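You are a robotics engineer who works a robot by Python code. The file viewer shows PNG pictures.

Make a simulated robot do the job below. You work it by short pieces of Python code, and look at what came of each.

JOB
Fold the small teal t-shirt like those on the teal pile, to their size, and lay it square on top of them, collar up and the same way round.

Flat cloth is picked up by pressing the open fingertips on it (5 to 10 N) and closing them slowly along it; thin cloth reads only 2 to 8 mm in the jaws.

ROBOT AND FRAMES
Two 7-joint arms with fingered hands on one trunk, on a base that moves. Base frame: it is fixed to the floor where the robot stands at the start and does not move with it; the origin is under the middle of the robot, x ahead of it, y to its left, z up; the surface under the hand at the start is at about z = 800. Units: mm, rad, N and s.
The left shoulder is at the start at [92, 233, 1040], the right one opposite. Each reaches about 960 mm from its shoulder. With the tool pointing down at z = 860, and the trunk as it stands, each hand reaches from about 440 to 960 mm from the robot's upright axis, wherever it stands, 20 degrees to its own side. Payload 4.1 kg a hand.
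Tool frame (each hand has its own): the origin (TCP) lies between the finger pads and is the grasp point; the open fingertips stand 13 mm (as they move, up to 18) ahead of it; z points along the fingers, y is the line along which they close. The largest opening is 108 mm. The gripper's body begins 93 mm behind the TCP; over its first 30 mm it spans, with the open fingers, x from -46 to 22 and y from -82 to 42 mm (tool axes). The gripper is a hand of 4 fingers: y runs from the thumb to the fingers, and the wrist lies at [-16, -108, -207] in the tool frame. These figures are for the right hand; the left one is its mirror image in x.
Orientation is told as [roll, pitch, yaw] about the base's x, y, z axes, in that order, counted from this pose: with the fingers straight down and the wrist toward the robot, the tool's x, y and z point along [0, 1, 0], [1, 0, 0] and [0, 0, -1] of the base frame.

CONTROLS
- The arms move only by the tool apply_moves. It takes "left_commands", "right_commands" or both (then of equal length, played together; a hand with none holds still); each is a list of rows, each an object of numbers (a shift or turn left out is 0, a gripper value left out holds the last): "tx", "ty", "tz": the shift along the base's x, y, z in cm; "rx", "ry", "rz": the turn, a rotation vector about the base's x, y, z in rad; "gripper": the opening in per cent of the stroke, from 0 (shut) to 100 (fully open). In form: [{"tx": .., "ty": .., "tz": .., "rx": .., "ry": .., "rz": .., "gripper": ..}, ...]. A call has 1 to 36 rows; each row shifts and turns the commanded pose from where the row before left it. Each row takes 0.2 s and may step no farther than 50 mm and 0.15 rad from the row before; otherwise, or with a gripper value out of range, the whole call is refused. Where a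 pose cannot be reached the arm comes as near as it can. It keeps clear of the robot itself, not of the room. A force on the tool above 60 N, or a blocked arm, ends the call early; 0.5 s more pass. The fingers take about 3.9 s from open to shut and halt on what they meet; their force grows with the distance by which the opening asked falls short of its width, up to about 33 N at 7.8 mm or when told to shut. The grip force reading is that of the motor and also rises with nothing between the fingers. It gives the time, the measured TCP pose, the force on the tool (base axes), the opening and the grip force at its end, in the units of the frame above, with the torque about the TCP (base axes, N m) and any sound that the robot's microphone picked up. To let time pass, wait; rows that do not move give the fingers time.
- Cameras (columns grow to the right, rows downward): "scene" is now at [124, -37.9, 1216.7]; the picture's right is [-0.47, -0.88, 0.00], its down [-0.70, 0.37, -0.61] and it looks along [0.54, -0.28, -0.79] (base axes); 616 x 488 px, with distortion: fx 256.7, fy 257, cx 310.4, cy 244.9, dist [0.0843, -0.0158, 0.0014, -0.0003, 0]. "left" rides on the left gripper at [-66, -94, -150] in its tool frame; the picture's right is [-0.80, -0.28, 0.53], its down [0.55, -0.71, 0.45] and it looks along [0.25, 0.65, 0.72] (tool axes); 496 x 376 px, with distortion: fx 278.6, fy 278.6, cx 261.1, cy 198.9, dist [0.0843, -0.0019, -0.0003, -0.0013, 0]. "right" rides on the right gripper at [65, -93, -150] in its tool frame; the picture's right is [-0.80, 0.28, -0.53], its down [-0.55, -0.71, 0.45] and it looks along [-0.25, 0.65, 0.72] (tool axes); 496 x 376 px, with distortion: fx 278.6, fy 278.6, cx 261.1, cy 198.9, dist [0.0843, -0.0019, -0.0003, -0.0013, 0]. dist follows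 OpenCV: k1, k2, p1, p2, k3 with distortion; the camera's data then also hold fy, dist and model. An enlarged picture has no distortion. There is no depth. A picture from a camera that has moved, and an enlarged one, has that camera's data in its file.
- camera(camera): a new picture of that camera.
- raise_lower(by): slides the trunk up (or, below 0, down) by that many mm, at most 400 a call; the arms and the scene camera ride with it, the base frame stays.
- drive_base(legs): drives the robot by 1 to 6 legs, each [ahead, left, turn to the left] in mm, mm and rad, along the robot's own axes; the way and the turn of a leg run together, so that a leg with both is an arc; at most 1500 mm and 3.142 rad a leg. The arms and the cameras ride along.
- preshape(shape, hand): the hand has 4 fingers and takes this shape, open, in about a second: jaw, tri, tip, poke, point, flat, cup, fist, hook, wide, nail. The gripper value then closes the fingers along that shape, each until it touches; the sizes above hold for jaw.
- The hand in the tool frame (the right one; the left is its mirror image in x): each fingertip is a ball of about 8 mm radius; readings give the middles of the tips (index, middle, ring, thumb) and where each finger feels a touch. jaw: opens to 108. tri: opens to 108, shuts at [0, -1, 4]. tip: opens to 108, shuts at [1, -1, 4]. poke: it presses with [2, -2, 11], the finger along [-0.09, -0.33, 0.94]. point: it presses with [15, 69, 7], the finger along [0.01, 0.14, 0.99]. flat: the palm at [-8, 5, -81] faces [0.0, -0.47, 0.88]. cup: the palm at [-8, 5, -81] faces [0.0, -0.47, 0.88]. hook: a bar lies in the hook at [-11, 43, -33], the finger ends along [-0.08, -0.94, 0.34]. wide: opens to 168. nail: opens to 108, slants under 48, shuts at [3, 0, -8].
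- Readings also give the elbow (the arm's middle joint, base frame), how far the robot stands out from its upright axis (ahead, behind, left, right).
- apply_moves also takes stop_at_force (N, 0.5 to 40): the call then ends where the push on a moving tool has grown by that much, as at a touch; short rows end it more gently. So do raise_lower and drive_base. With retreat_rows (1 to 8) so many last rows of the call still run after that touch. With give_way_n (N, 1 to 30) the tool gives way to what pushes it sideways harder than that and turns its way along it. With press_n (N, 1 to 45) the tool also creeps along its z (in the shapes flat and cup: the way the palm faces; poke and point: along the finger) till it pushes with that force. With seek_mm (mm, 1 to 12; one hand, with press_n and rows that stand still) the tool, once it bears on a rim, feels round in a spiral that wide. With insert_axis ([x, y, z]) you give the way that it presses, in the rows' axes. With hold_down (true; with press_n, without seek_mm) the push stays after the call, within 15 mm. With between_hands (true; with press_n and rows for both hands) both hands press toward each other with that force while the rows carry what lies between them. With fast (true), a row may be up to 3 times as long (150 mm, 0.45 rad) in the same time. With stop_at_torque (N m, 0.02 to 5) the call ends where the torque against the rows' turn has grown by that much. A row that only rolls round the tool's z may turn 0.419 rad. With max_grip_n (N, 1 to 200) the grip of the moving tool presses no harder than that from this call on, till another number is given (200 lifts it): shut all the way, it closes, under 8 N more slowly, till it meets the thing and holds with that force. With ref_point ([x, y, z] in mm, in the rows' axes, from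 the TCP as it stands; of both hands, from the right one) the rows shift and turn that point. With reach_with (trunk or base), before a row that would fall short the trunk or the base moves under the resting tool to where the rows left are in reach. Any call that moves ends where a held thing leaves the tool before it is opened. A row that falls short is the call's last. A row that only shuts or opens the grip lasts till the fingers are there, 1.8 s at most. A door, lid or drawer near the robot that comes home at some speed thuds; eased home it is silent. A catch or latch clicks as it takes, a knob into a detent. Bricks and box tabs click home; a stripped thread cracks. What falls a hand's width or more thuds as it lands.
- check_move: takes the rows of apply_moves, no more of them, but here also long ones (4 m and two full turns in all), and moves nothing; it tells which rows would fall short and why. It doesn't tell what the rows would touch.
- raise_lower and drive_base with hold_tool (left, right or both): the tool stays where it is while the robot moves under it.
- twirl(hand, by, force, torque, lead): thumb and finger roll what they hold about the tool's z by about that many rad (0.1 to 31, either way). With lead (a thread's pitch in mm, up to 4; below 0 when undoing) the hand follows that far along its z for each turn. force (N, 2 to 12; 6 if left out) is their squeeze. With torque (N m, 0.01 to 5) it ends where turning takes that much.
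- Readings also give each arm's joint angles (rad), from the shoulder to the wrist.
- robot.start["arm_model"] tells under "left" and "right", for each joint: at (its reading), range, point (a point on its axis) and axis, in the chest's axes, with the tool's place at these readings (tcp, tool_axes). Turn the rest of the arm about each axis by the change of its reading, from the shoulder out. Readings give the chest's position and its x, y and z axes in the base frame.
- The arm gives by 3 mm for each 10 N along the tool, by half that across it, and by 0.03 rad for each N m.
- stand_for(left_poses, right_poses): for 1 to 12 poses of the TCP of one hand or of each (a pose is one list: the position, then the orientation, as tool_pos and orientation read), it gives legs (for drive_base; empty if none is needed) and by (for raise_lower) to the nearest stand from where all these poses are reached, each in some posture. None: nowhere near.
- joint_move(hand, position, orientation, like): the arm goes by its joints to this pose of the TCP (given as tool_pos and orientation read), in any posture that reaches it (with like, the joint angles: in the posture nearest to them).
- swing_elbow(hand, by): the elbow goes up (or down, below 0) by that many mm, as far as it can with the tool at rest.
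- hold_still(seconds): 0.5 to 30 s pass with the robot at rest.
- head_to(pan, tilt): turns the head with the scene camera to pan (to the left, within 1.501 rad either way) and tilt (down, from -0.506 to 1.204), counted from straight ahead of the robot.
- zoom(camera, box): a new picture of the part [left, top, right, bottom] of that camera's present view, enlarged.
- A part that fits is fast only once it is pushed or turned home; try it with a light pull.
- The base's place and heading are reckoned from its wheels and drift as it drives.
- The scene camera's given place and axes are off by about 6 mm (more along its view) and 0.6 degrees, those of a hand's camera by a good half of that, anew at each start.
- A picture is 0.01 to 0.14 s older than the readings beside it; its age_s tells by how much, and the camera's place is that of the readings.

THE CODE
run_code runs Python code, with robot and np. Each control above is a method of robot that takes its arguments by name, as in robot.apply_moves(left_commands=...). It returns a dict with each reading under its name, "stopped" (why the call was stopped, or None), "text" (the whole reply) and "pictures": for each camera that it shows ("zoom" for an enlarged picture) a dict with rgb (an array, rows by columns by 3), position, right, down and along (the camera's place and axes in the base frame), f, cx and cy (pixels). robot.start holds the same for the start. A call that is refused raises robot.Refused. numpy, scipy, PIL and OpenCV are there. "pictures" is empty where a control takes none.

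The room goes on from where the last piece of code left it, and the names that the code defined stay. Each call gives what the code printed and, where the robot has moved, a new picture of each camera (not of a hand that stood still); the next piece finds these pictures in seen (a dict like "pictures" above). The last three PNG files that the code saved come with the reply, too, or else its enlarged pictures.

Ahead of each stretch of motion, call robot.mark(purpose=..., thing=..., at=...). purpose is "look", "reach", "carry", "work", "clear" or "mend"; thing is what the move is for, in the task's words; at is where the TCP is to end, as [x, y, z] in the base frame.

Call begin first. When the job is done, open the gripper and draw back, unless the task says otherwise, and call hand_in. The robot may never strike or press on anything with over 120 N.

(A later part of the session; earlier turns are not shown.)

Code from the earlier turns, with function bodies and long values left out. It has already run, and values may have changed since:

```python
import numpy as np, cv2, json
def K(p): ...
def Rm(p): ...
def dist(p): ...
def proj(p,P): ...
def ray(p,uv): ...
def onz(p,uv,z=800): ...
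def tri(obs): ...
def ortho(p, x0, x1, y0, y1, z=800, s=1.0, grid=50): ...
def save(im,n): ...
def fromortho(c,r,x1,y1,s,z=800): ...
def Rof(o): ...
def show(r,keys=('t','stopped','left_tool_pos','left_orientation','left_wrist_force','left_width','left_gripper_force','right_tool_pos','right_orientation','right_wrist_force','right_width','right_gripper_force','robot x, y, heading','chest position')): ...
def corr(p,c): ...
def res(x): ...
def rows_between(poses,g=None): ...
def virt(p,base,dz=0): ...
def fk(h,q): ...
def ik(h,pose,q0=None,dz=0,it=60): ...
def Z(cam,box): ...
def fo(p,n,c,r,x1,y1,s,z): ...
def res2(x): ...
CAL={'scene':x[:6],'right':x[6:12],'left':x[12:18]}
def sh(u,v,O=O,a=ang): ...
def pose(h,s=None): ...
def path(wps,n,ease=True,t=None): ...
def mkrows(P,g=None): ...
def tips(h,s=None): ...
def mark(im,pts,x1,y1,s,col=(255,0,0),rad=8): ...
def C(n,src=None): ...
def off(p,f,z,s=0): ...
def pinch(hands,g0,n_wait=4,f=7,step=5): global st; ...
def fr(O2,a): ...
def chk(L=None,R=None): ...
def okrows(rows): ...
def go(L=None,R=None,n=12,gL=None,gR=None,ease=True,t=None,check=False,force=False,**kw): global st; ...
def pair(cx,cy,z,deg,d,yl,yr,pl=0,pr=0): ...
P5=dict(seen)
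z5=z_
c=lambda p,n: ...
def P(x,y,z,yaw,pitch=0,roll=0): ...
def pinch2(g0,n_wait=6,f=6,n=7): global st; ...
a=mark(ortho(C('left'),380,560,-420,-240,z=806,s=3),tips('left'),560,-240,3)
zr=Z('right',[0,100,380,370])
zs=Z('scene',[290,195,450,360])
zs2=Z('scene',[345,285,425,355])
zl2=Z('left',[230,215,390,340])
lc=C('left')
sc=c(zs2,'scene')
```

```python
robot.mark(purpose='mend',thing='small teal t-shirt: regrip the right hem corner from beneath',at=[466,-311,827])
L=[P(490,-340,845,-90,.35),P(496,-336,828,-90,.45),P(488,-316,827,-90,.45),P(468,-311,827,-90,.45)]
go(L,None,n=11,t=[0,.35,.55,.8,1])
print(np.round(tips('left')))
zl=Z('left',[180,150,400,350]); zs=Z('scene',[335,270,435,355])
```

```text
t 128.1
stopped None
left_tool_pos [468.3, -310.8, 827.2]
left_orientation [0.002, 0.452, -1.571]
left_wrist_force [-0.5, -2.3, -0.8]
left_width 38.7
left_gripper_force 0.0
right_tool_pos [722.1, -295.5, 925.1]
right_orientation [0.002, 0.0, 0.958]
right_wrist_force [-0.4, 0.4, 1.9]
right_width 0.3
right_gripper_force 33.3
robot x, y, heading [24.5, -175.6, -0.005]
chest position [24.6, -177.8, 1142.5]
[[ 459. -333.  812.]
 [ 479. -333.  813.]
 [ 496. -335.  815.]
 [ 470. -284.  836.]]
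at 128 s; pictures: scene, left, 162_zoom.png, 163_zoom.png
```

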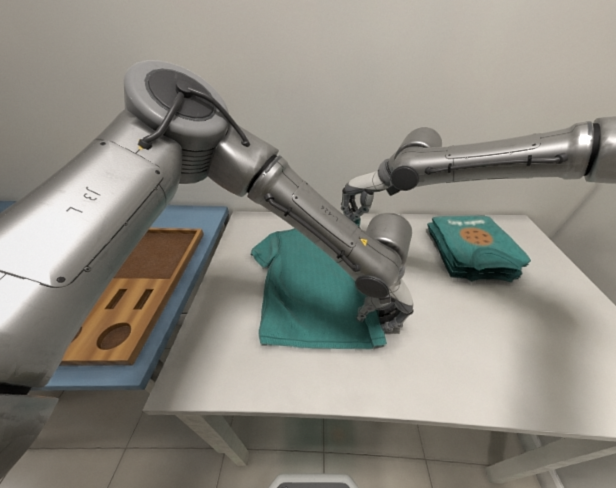

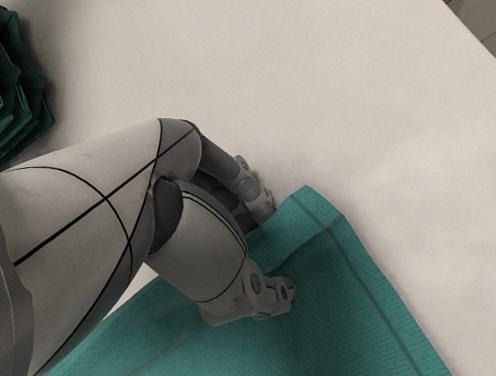

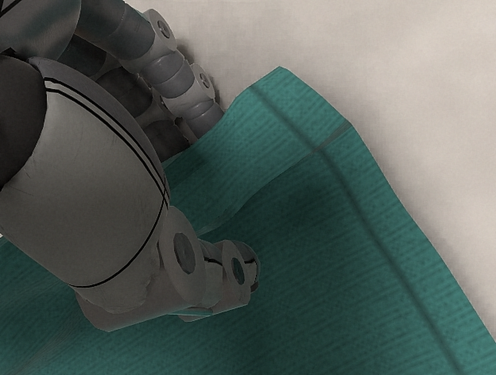

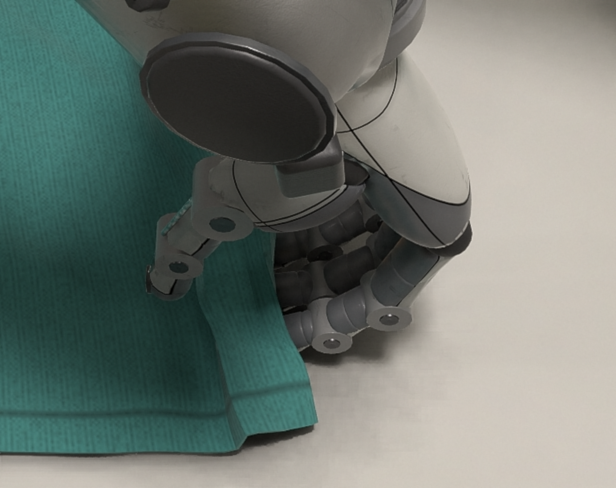

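```python
st=robot.apply_moves(left_commands=[{'gripper':24,'ty':-0.1},{'gripper':12,'ty':-0.1},{'gripper':0},{'gripper':0}]); show(st); print(st['left_fingertips'])
robot.mark(purpose='work',thing='small teal t-shirt: fold the right side in',at=[736,-159,830])
go([P(462,-305,845,-90,.25),P(458,-280,855,-90,-.1)],[P(724,-285,927,52),P(728,-255,922,46)],n=7,t=[0,.45,1])
zl=Z('left',[130,150,420,376]); zs=Z('scene',[250,200,430,360])
```

```text
t 130.2
stopped None
left_tool_pos [468.7, -312.7, 827.5]
left_orientation [0.0, 0.452, -1.571]
left_wrist_force [-2.0, -3.6, -1.8]
left_width 6.6
left_gripper_force 32.7
right_tool_pos [722.1, -295.4, 925.1]
right_orientation [0.002, 0.0, 0.96]
right_wrist_force [-0.4, 0.4, 1.8]
right_width 0.3
right_gripper_force 33.0
robot x, y, heading [24.5, -175.6, -0.005]
chest position [24.7, -177.8, 1142.5]
[[-9.0, 9.7, 4.5], [11.0, 5.8, 2.1], [27.1, 6.3, 1.3], [-3.2, -1.5, -1.4]]
t 133.1
stopped None
left_tool_pos [457.7, -280.6, 854.8]
left_orientation [0.004, -0.098, -1.571]
left_wrist_force [0.7, -1.5, -1.4]
left_width 0.0
left_gripper_force 32.6
right_tool_pos [728.2, -254.6, 921.4]
right_orientation [-0.002, -0.002, 0.799]
right_wrist_force [0.2, 1.0, -0.6]
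right_width 0.3
right_gripper_force 32.3
robot x, y, heading [24.5, -175.6, -0.005]
chest position [24.7, -176.7, 1143.0]
at 133 s; pictures: scene, right, left, 168_zoom.png, 169_zoom.png
```

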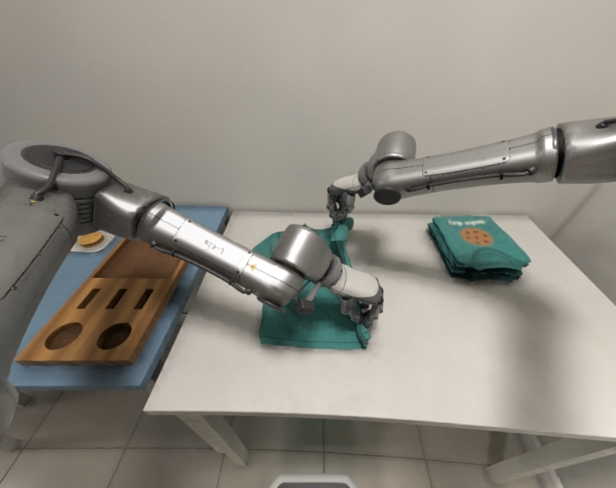

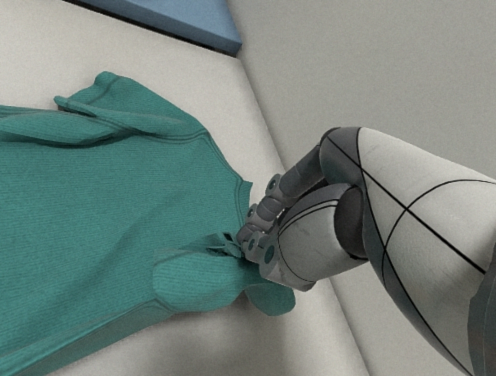

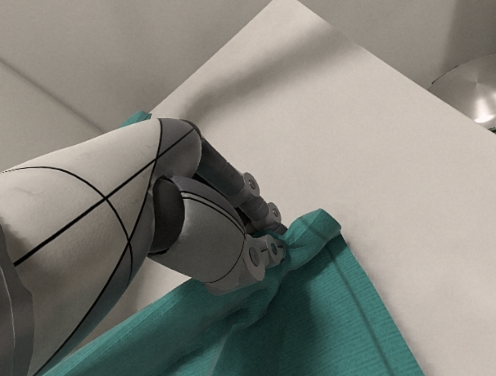

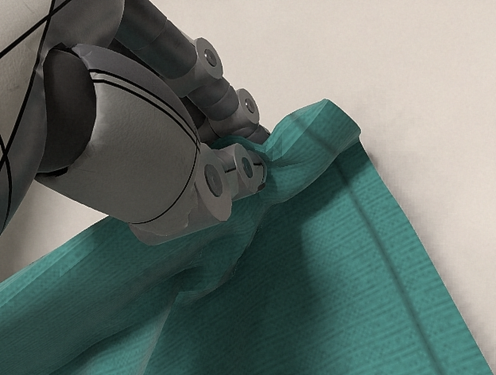

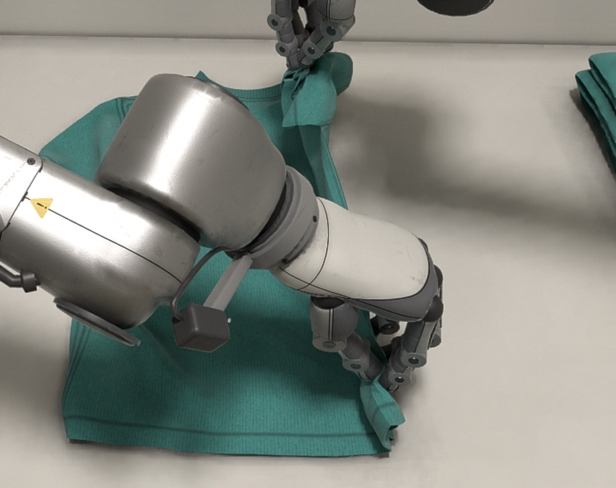

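```python
zs2=Z('scene',[305,195,385,275]); zr2=Z('right',[130,200,320,345])
print(tri([(c(zs,'scene'),np.array([346.,72])),(C('right'),np.array([275.,305]))]))
print(tri([(c(zs,'scene'),np.array([326.,126])),(C('right'),np.array([170.,312]))]))
save(zs2['rgb'],'a.png'); save(zr2['rgb'],'b.png')
```

```text
(array([ 756.36678259, -292.93302197,  880.10926396]), [array([-1.6, -0.6]), array([-0. ,  2.3])])
(array([ 678.41473306, -268.04414971,  880.25489183]), [array([0.8, 0.2]), array([ 0.1, -1.2])])
at 133 s; pictures: a.png, b.png
```

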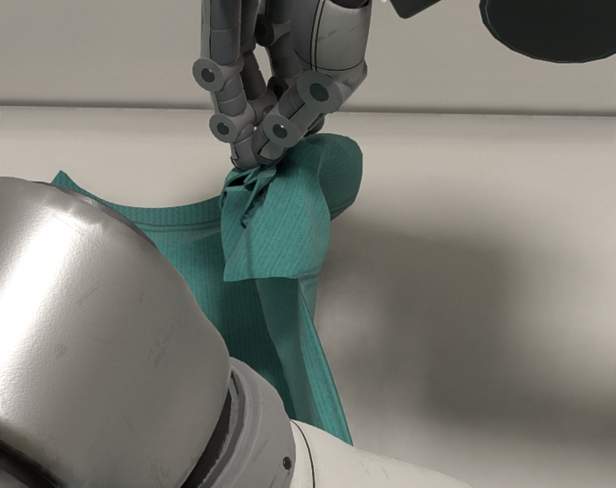

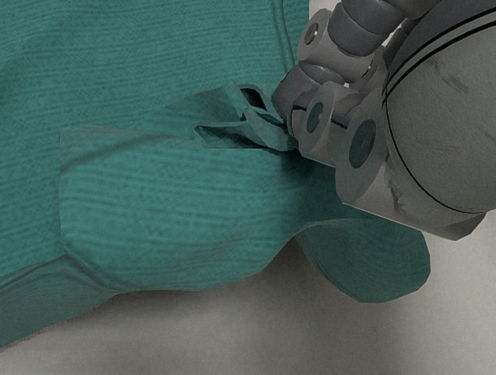

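```python
zr3=Z('right',[30,50,300,255])
save(np.hstack([ortho(c(zr3,'right'),560,890,-330,40,z=803,s=1.7),ortho(c(zs,'scene'),560,890,-330,40,z=803,s=1.7)]),'a.png')
save(np.hstack([ortho(C('right',P5),560,890,-330,40,z=803,s=1.7),ortho(c(z5,'scene'),560,890,-330,40,z=803,s=1.7)]),'b.png')
save(zr3['rgb'],'c.png')
```

```text
at 133 s; pictures: a.png, b.png, c.png
```

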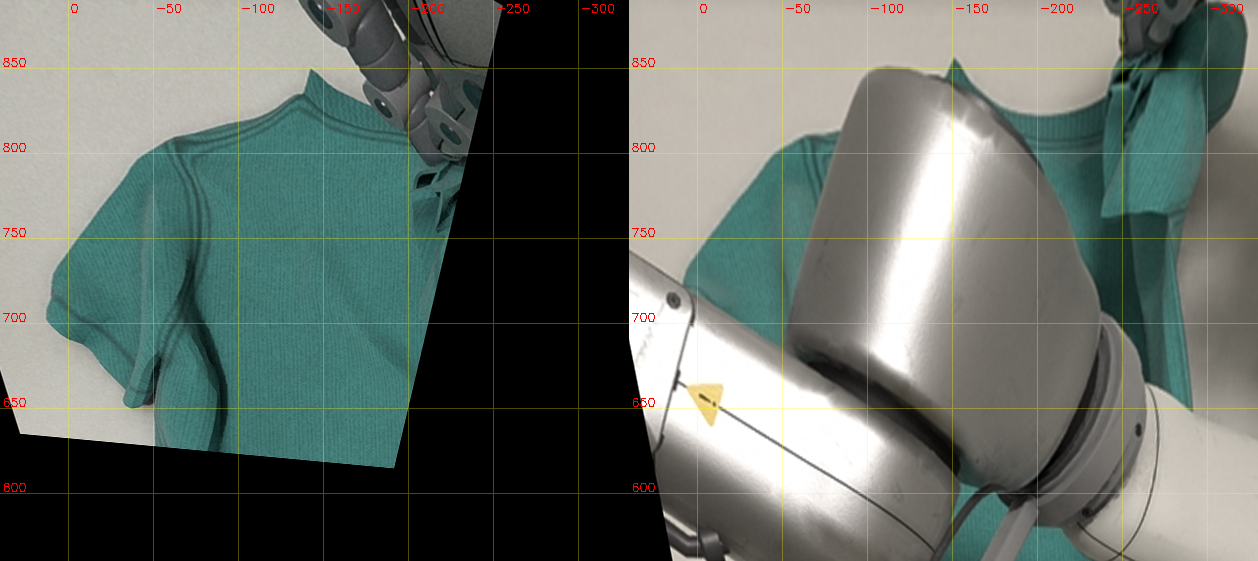

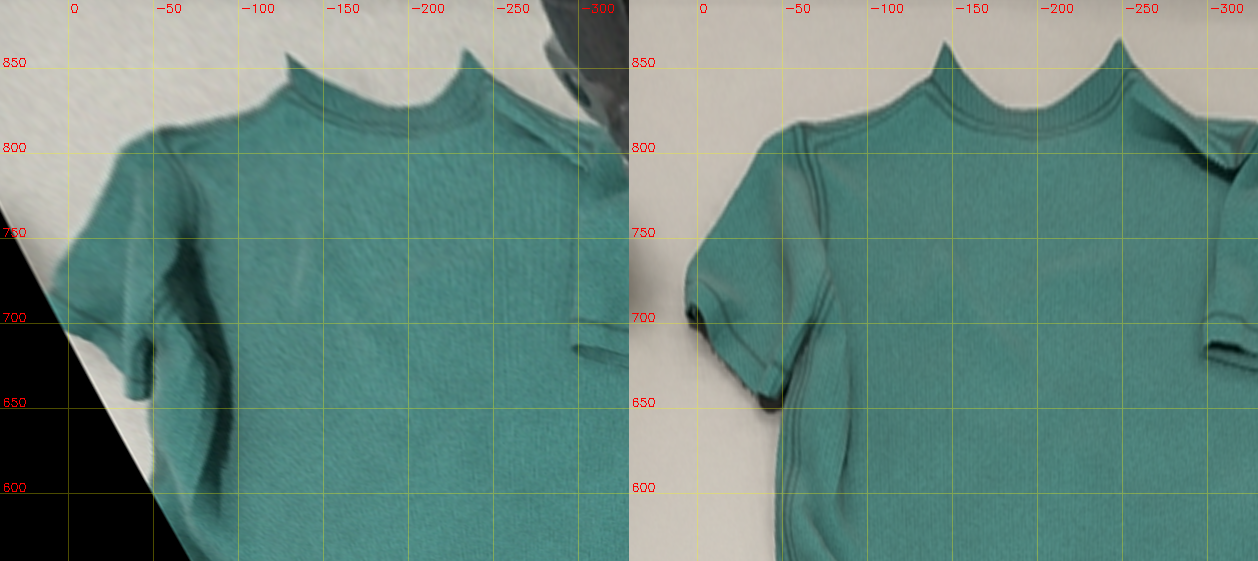

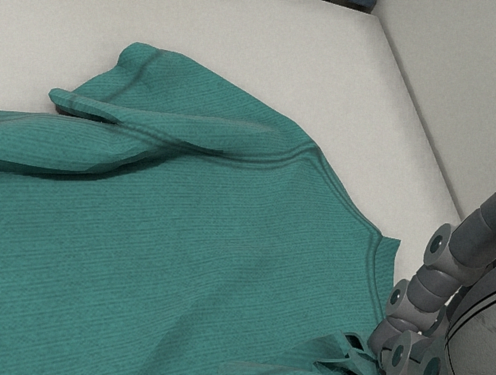

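```python
go([P(456,-262,847,-90,-.35),P(455,-250,830,-90,-.5)],[P(732,-205,890,38),P(735,-178,840,30)],n=8,t=[0,.5,1])
zs=Z('scene',[250,205,430,360]); 
save(np.hstack([ortho(c(zs,'scene'),390,880,-350,20,z=806,s=1.6),ortho(C('right'),390,880,-350,20,z=806,s=1.6)]),'a.png'); save(zs['rgb'],'b.png')
```

```text
t 135.9
stopped None
left_tool_pos [454.8, -249.3, 829.8]
left_orientation [-0.005, -0.503, -1.572]
left_wrist_force [1.2, -0.9, 2.6]
left_width 0.0
left_gripper_force 32.7
right_tool_pos [734.7, -178.6, 840.7]
right_orientation [-0.002, 0.005, 0.532]
right_wrist_force [-2.0, 0.2, 0.4]
right_width 0.3
right_gripper_force 33.1
robot x, y, heading [24.5, -175.6, -0.005]
chest position [24.5, -175.9, 1143.2]
at 136 s; pictures: scene, right, left, a.png, b.png
```

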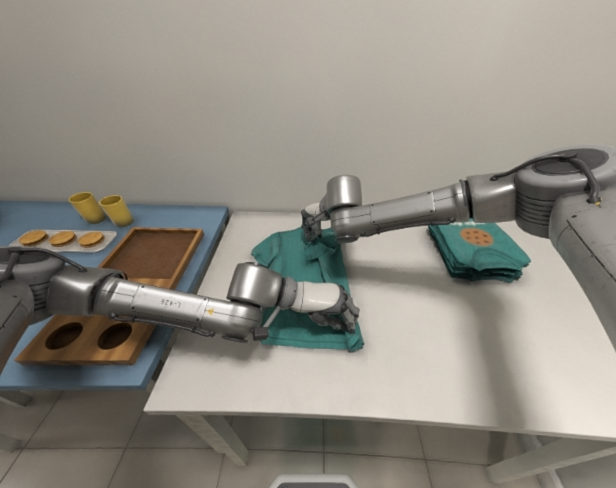

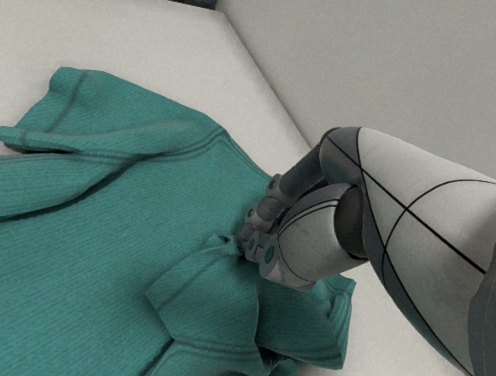

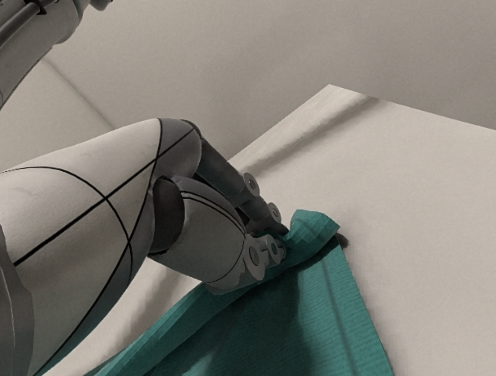

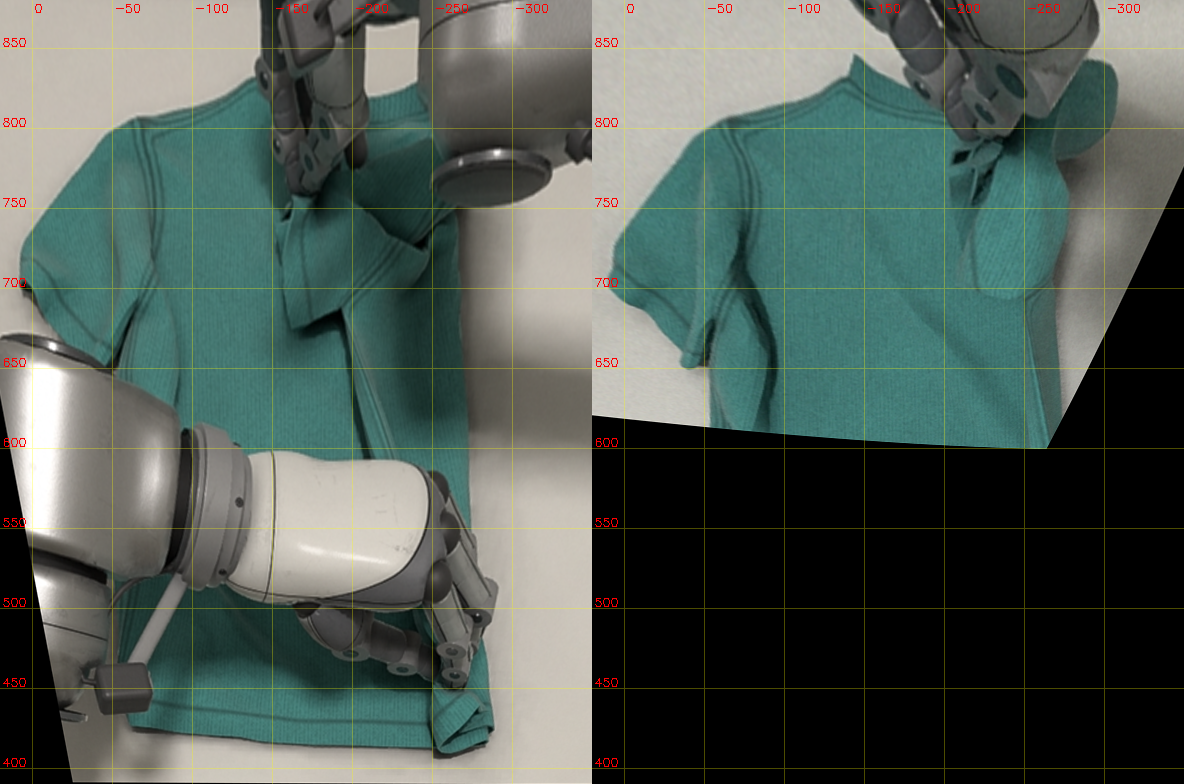

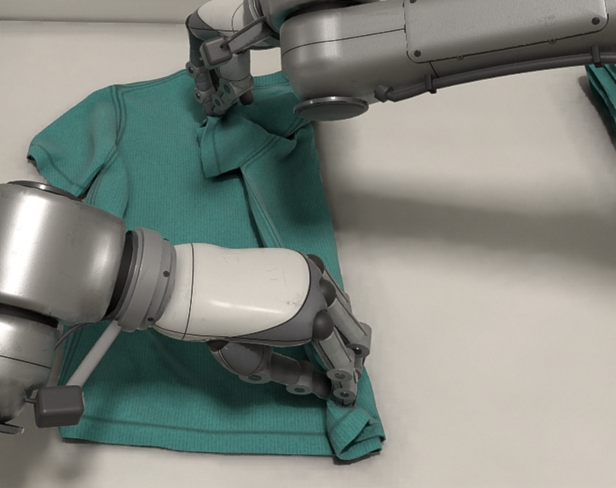

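```python
zr=Z('right',[130,200,370,376]); zs2=Z('scene',[290,215,370,295]); zs3=Z('scene',[325,305,385,360])
save(np.hstack([ortho(C('right'),620,880,-350,-90,z=808,s=2.3),ortho(c(zs2,'scene'),620,880,-350,-90,z=808,s=2.3)]),'a.png'); save(zr['rgb'],'b.png'); save(np.hstack([zs2['rgb'],zs3['rgb']]),'c.png')
```

```text
at 136 s; pictures: a.png, b.png, c.png
```

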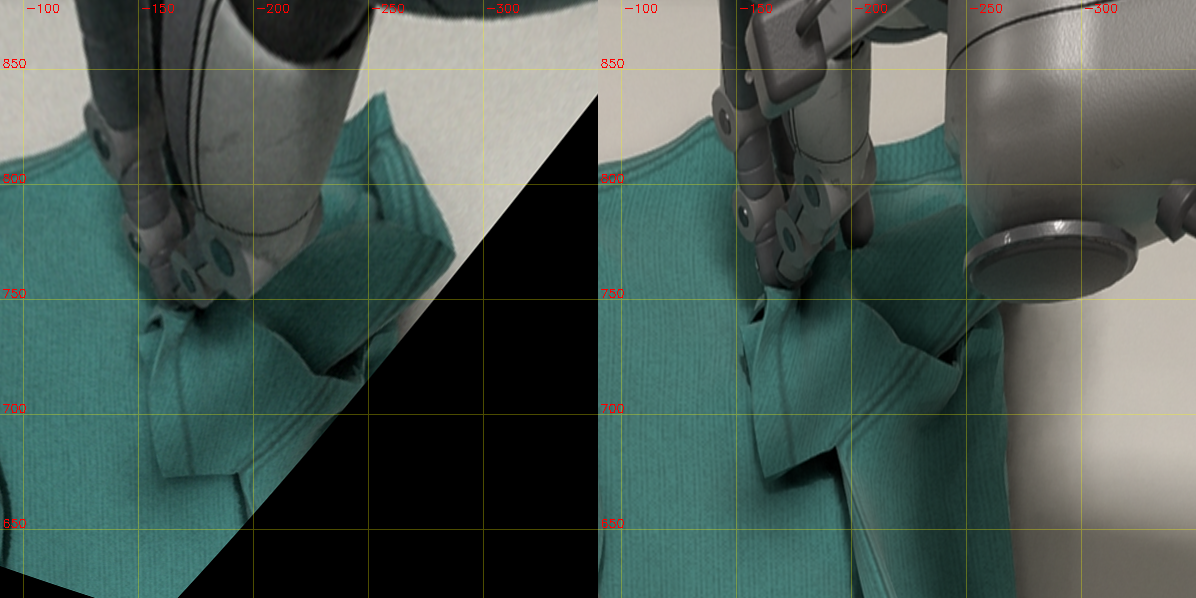

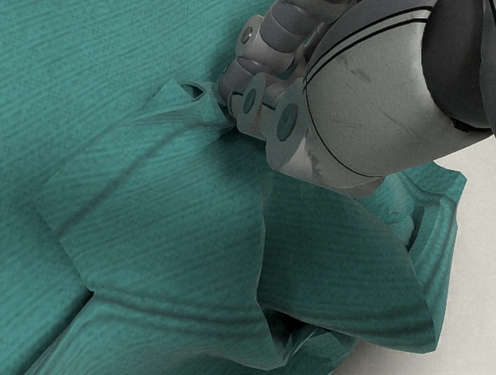

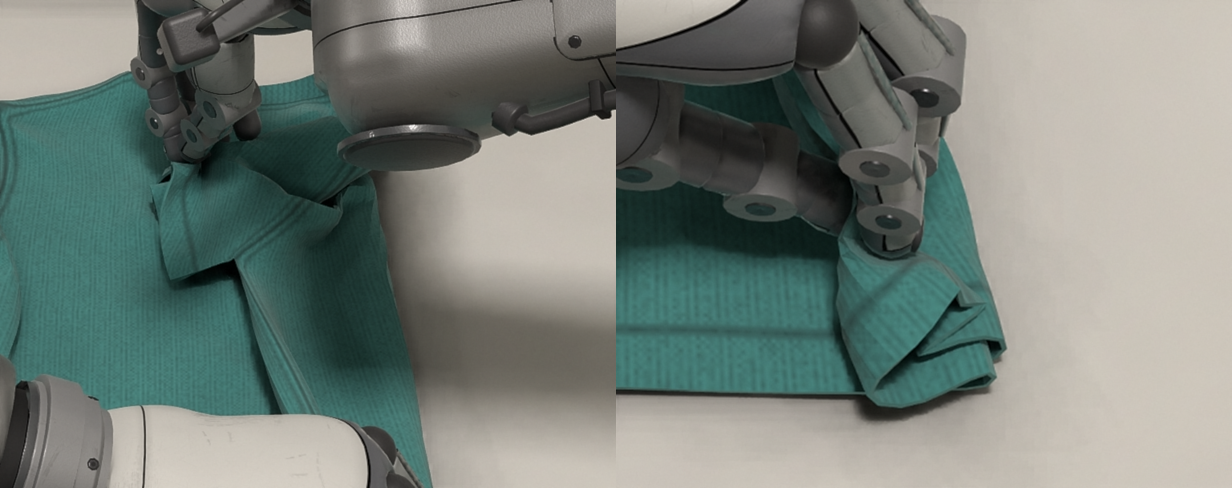

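```python
go([P(455,-247,828,-90,-.5),P(455,-246,827,-90,-.5)],[P(730,-205,852,40),P(722,-210,824,45)],n=6,t=[0,.5,1])
robot.mark(purpose='clear',thing='small teal t-shirt: right flap',at=[740,-330,930])
st=robot.apply_moves(left_commands=[{'gripper':15},{'gripper':28}],right_commands=[{'gripper':15},{'gripper':30,'tz':0.5}])
go([P(455,-215,827,-90,-.5),P(455,-185,835,-90,-.45),P(470,-90,900,-85,-.2),P(520,30,940,-80,0)],[P(722,-210,860,45),P(722,-230,895,48),P(725,-320,925,55),P(730,-390,930,60)],n=13,gL=28,gR=36,t=[0,.18,.36,.68,1])
zs=Z('scene',[245,205,405,360]); rc=corr(robot.camera(camera='right')['pictures']['right'],CAL['right'])
save(ortho(c(zs,'scene'),390,880,-350,30,z=806,s=2),'a.png'); save(zs['rgb'],'b.png')
```

```text
t 137.8
stopped None
left_tool_pos [454.8, -246.6, 827.2]
left_orientation [0.002, -0.503, -1.571]
left_wrist_force [-0.5, -1.5, 0.6]
left_width 0.0
left_gripper_force 32.7
right_tool_pos [721.9, -209.7, 824.1]
right_orientation [0.003, 0.002, 0.782]
right_wrist_force [1.3, 0.0, 3.8]
right_width 0.0
right_gripper_force 33.1
robot x, y, heading [24.5, -175.6, -0.005]
chest position [24.4, -175.9, 1143.2]
t 143.0
stopped None
left_tool_pos [519.9, 30.4, 939.7]
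left_orientation [0.004, 0.003, -1.396]
left_wrist_force [-0.8, -3.0, 0.5]
left_width 29.4
left_gripper_force 0.1
right_tool_pos [729.7, -389.8, 929.7]
right_orientation [0.0, -0.005, 1.047]
right_wrist_force [0.4, 2.0, 0.6]
right_width 38.7
right_gripper_force 0.0
robot x, y, heading [24.5, -175.6, -0.005]
chest position [24.1, -176.1, 1143.2]
at 143 s; pictures: scene, right, left, a.png, b.png
```

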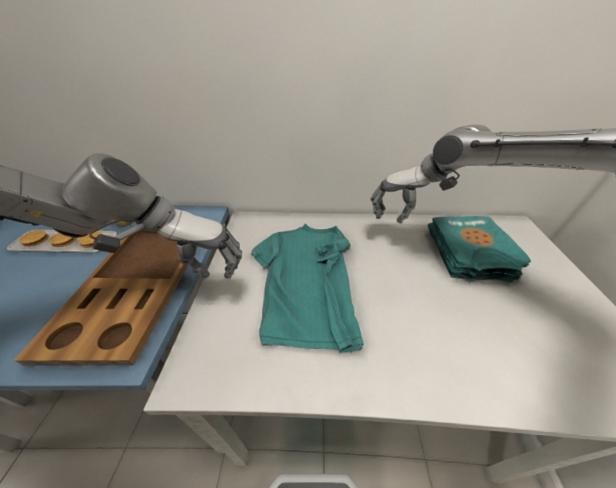

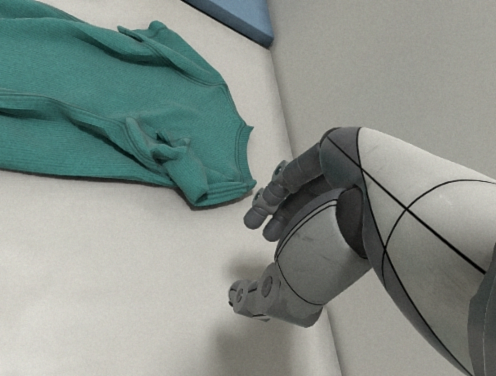

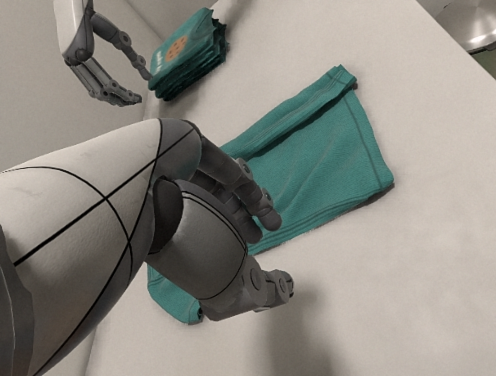

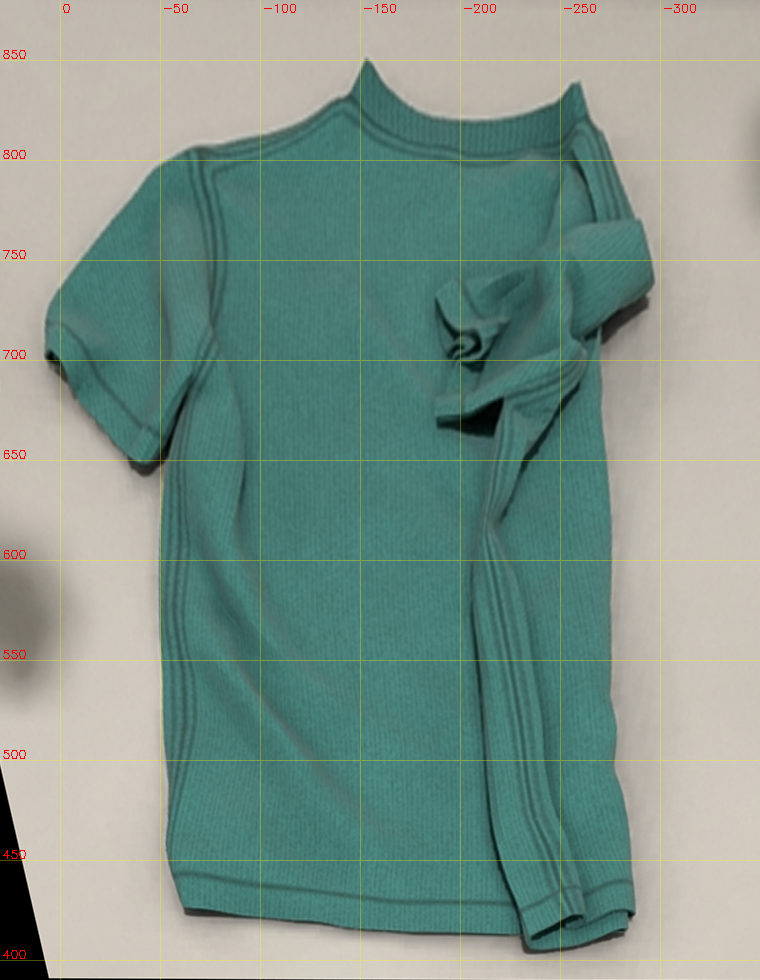

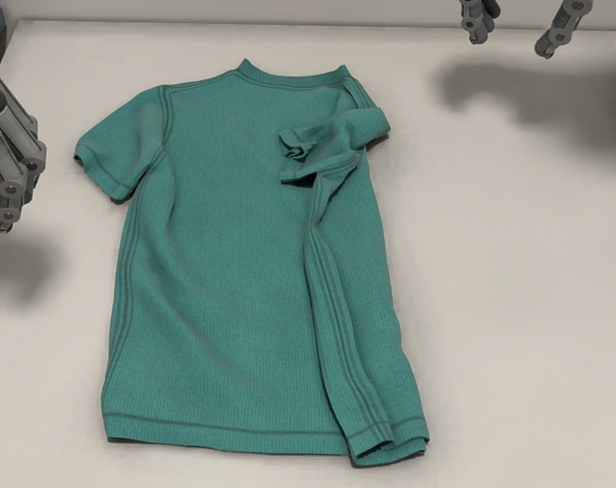

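```python
P6=dict(seen); z6=zs
zs2=Z('scene',[300,215,370,275]); zr2=Z('right',[110,100,270,225])
save(np.hstack([ortho(c(zs2,'scene'),640,860,-330,-150,z=810,s=3.2),ortho(c(zr2,'right'),640,860,-330,-150,z=810,s=3.2)]),'a.png')
save(cv2.resize(zs2['rgb'],None,fx=1.6,fy=1.6,interpolation=cv2.INTER_CUBIC),'b.png'); save(cv2.resize(zr2['rgb'],None,fx=2,fy=2,interpolation=cv2.INTER_CUBIC),'c.png')
```

```text
at 143 s; pictures: a.png, b.png, c.png
```

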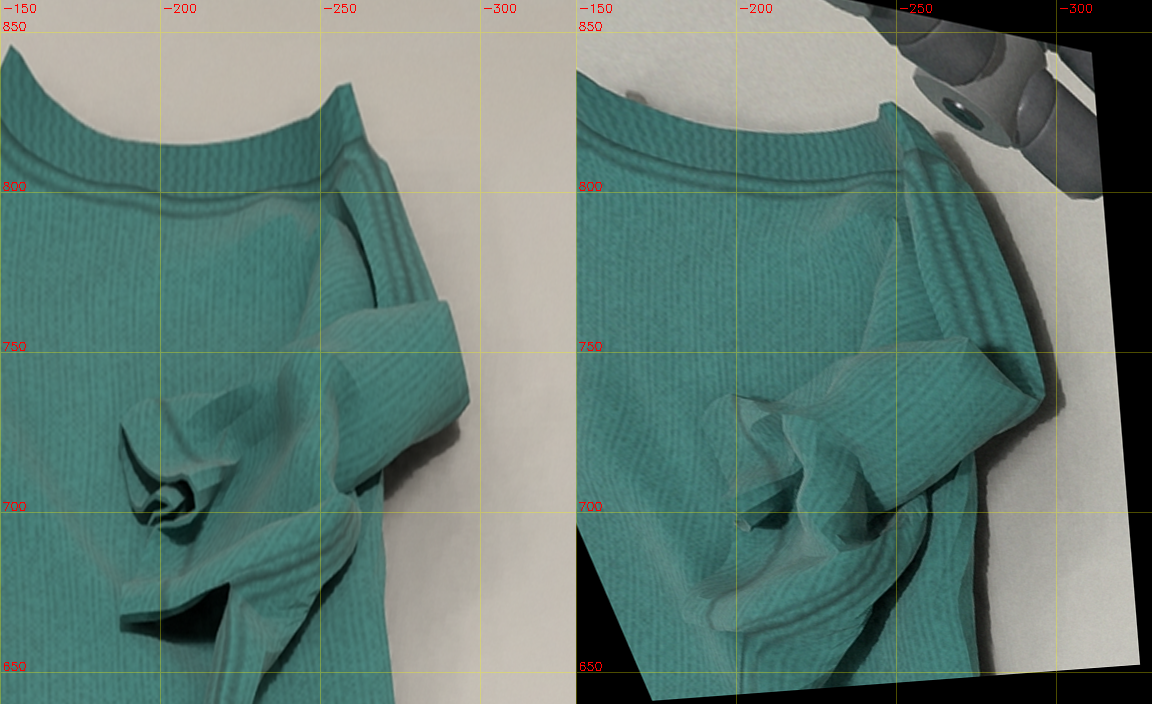

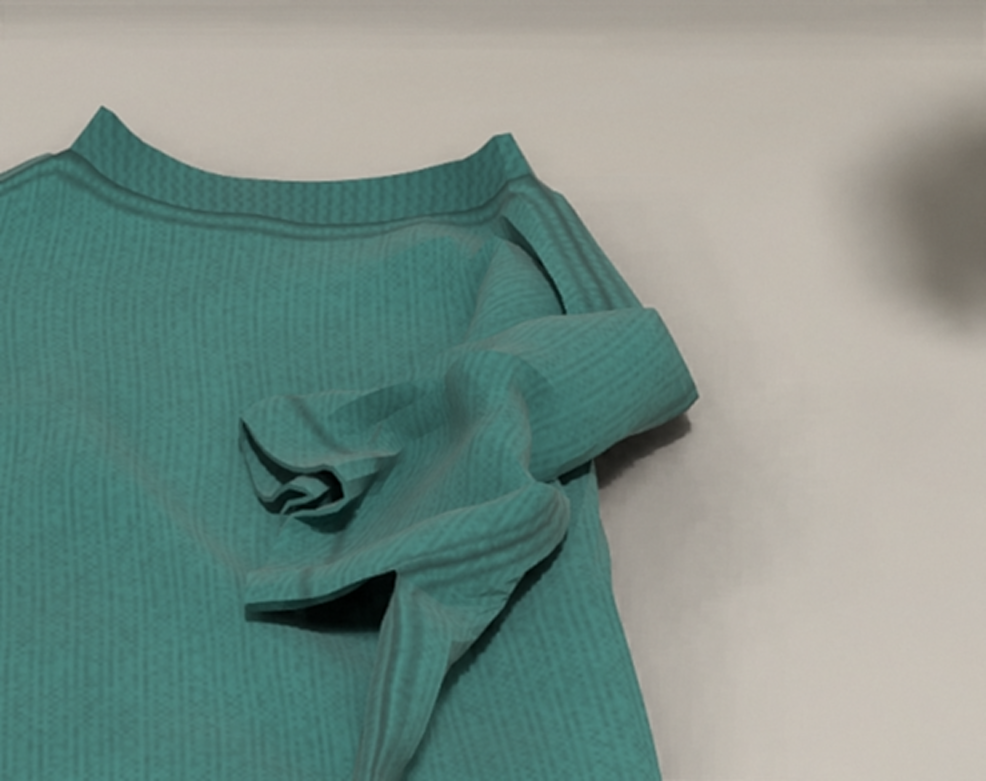

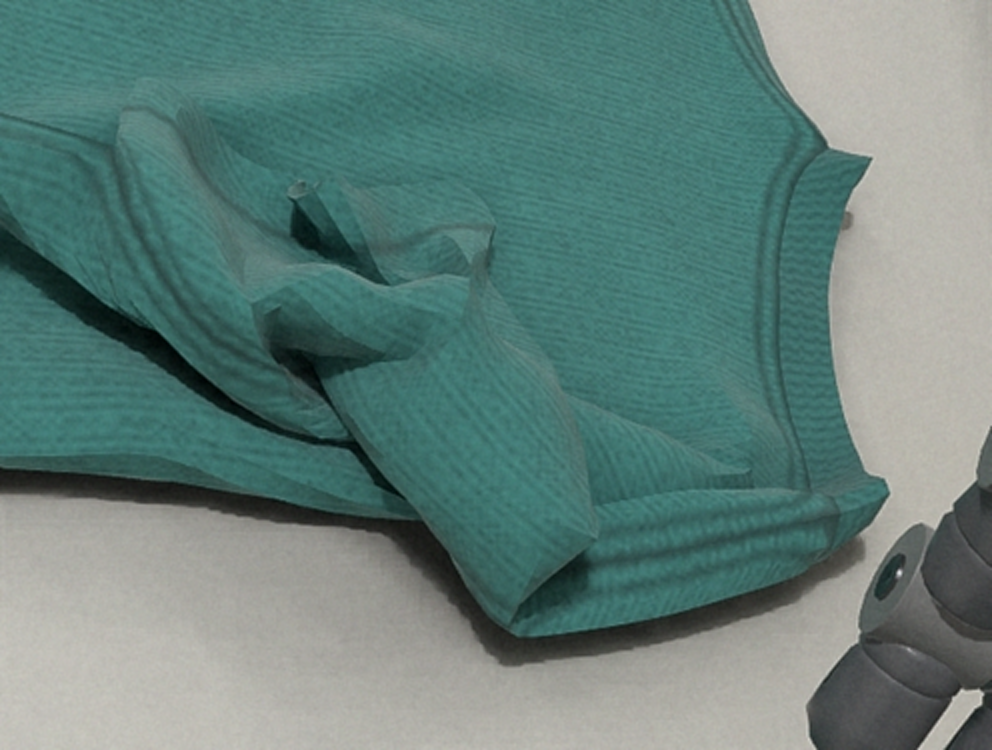

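```python
robot.mark(purpose='mend',thing='small teal t-shirt: straighten the right sleeve and shoulder',at=[716,-192,821])
go(None,[P(720,-230,895,20),P(716,-192,855,5),P(716,-192,821,5)],n=12,gR=42,t=[0,.55,.8,1])
print(np.round(tips('right')))
zr=Z('right',[130,160,330,350]); zs=Z('scene',[285,215,365,285])
```

```text
t 145.9
stopped None
left_tool_pos [520.1, 31.4, 939.6]
left_orientation [0.004, 0.003, -1.396]
left_wrist_force [-1.1, -3.5, -0.2]
left_width 29.4
left_gripper_force 0.1
right_tool_pos [716.3, -191.5, 820.8]
right_orientation [-0.007, 0.005, 0.089]
right_wrist_force [-1.3, -0.4, 0.6]
right_width 45.0
right_gripper_force 0.1
robot x, y, heading [24.5, -175.6, -0.005]
chest position [24.3, -175.0, 1143.3]
[[ 746. -180.  817.]
 [ 747. -199.  817.]
 [ 749. -216.  821.]
 [ 685. -197.  817.]]
at 146 s; pictures: scene, right, 193_zoom.png, 194_zoom.png
```

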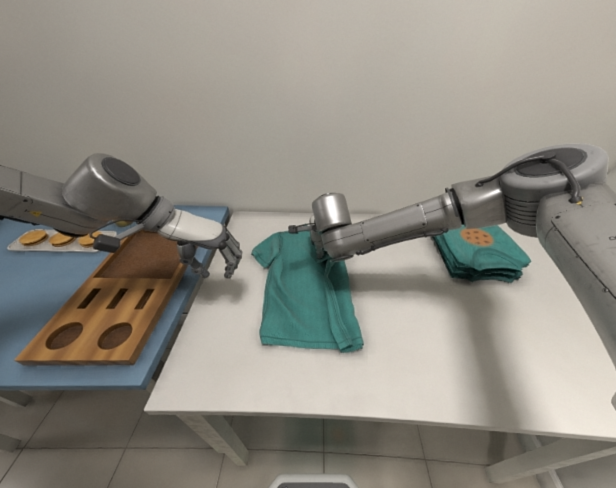

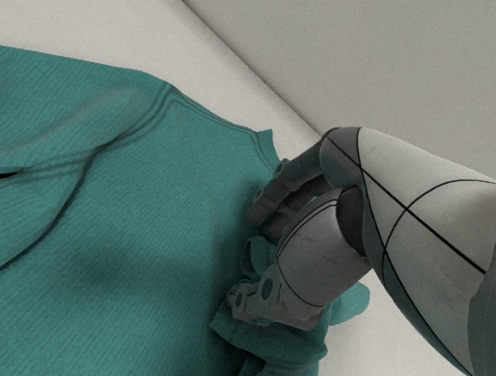

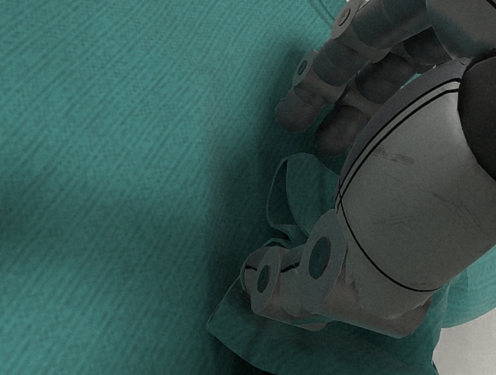

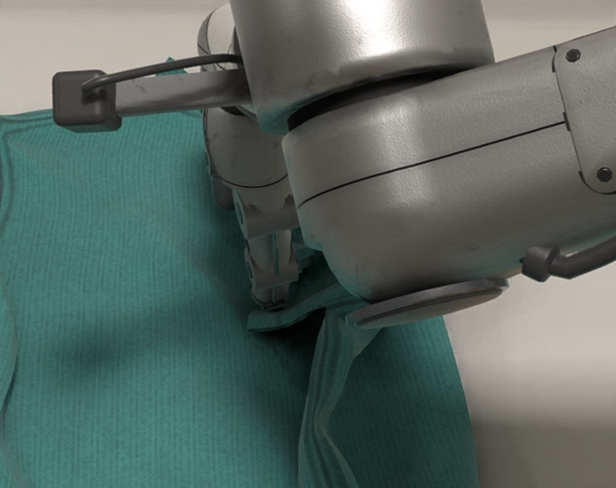

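```python
st=robot.apply_moves(right_commands=[{'gripper':32,'ty':-0.4,'tz':-0.15},{'gripper':20},{'gripper':10},{'gripper':0},{'gripper':0}]); show(st); print(st['right_fingertips'])
go(None,[P(722,-215,870,15),P(738,-265,915,30),P(748,-292,932,35)],n=8)
zr=Z('right',[110,160,370,376]); zs=Z('scene',[290,180,400,300])
```

```text
t 147.9
stopped None
left_tool_pos [520.1, 31.4, 939.5]
left_orientation [0.004, 0.003, -1.396]
left_wrist_force [-1.1, -3.4, -0.2]
left_width 29.4
left_gripper_force 0.1
right_tool_pos [716.4, -195.1, 819.4]
right_orientation [-0.007, 0.005, 0.089]
right_wrist_force [-1.1, -0.1, -0.5]
right_width 6.3
right_gripper_force 32.3
robot x, y, heading [24.5, -175.6, -0.005]
chest position [24.3, -175.0, 1143.3]
[[8.0, 9.4, 3.3], [-9.8, 8.0, 2.1], [-27.1, 5.7, 1.4], [4.1, 3.6, -3.8]]
t 150.1
stopped None
left_tool_pos [520.1, 30.9, 939.6]
left_orientation [0.004, 0.003, -1.396]
left_wrist_force [-1.7, -2.3, -0.4]
left_width 29.4
left_gripper_force 0.0
right_tool_pos [747.8, -292.9, 931.6]
right_orientation [0.009, -0.005, 0.606]
right_wrist_force [-0.1, 1.1, 0.3]
right_width 0.0
right_gripper_force 33.2
robot x, y, heading [24.5, -175.6, -0.005]
chest position [24.2, -175.6, 1144.1]
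at 150 s; pictures: scene, right, 199_zoom.png, 200_zoom.png
```

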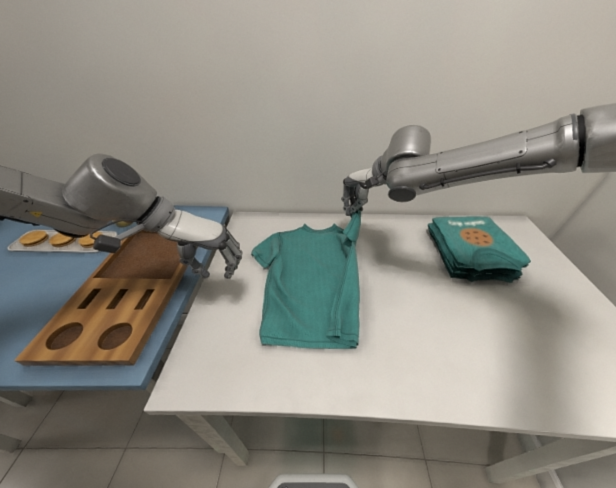

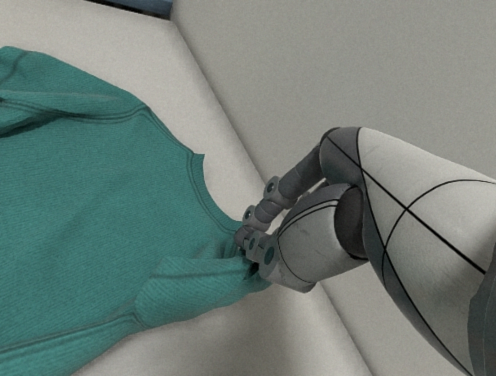

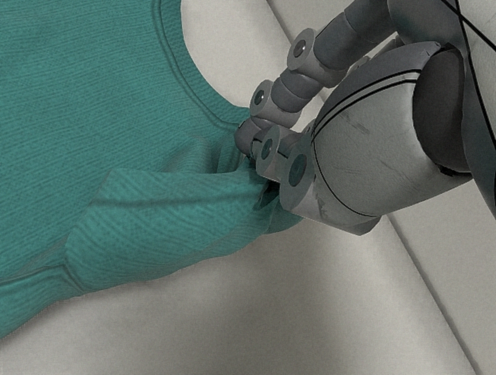

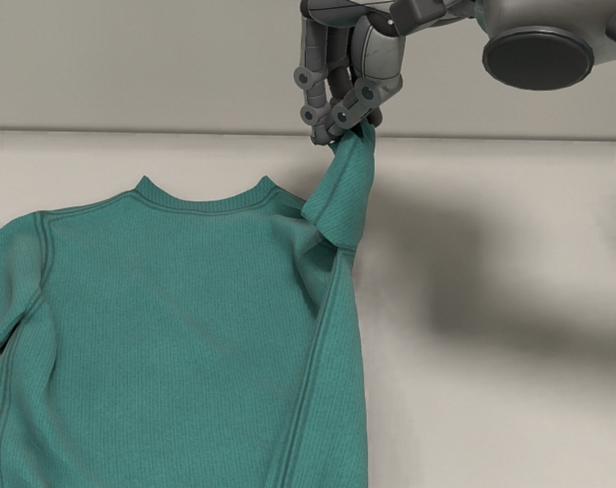

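```python
sc=c(zs,'scene'); rc=c(zr,'right')
print('armpit',tri([(sc,np.array([347.,248])),(rc,np.array([72.,272]))]))
print('cuff under',tri([(sc,np.array([302.,211])),(rc,np.array([106.,170]))]))
zs3=Z('scene',[245,205,405,360])
save(np.hstack([ortho(c(zs3,'scene'),390,880,-350,30,z=805,s=1.6),ortho(C('right'),390,880,-350,30,z=805,s=1.6)]),'a.png')
```

```text
armpit (array([ 682.09976626, -290.40259652,  878.55936793]), [array([-3.1, -0.9]), array([0.4, 6.3])])
cuff under (array([ 704.49439774, -262.08631651,  892.30917368]), [array([-1.3, -0.7]), array([-0.2,  2.6])])
at 150 s; pictures: a.png
```

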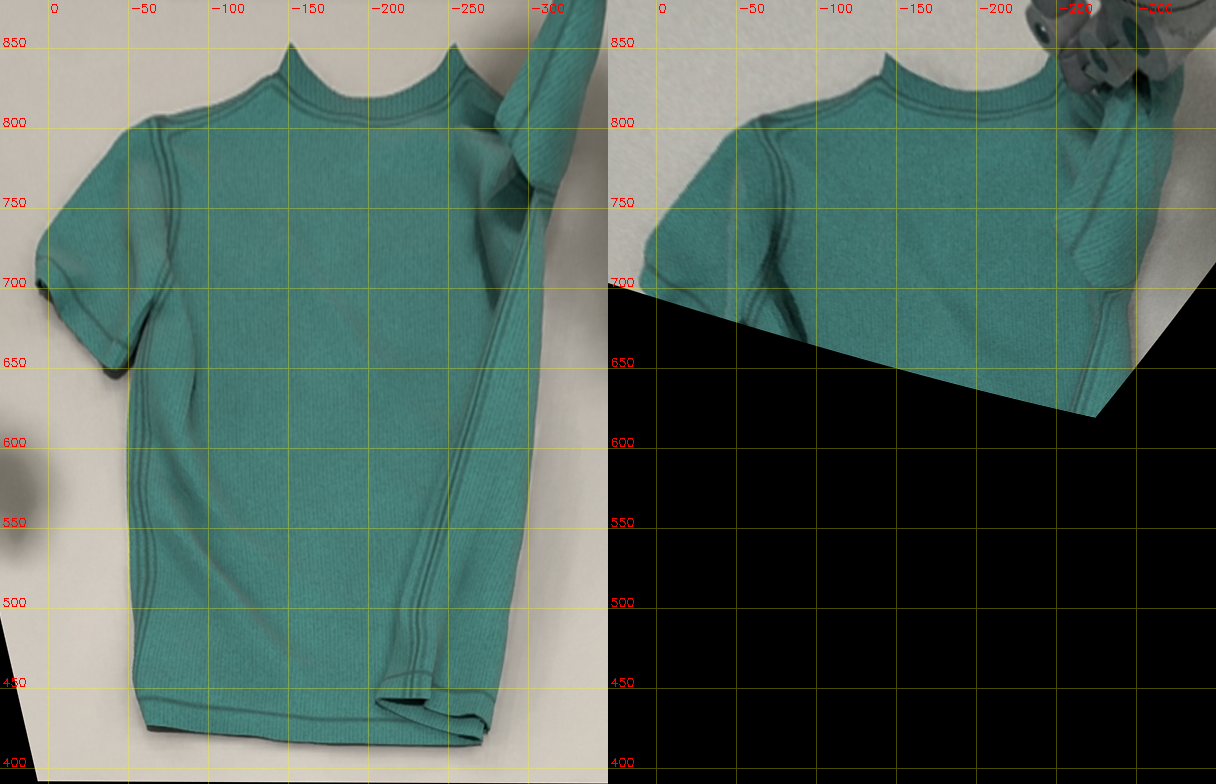

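```python
robot.mark(purpose='work',thing='small teal t-shirt: lay the right sleeve across the back',at=[737,-170,824])
go(None,[P(742,-245,918,30),P(738,-195,878,22),P(737,-174,830,18)],n=9)
zr=Z('right',[110,160,400,376]); zs=Z('scene',[245,205,405,360]); rc=corr(robot.camera(camera='right')['pictures']['right'],CAL['right'])
save(np.hstack([ortho(c(zs,'scene'),390,880,-350,30,z=806,s=1.6),ortho(rc,390,880,-350,30,z=806,s=1.6)]),'a.png')
```

```text
t 152.7
stopped None
left_tool_pos [520.1, 31.4, 939.5]
left_orientation [0.002, 0.003, -1.396]
left_wrist_force [0.1, 0.4, -1.9]
left_width 29.4
left_gripper_force 0.1
right_tool_pos [736.5, -172.8, 830.0]
right_orientation [-0.005, 0.002, 0.314]
right_wrist_force [0.3, 0.6, 2.8]
right_width 0.0
right_gripper_force 33.4
robot x, y, heading [24.5, -175.6, -0.005]
chest position [24.4, -175.0, 1145.4]
at 153 s; pictures: scene, right, a.png
```

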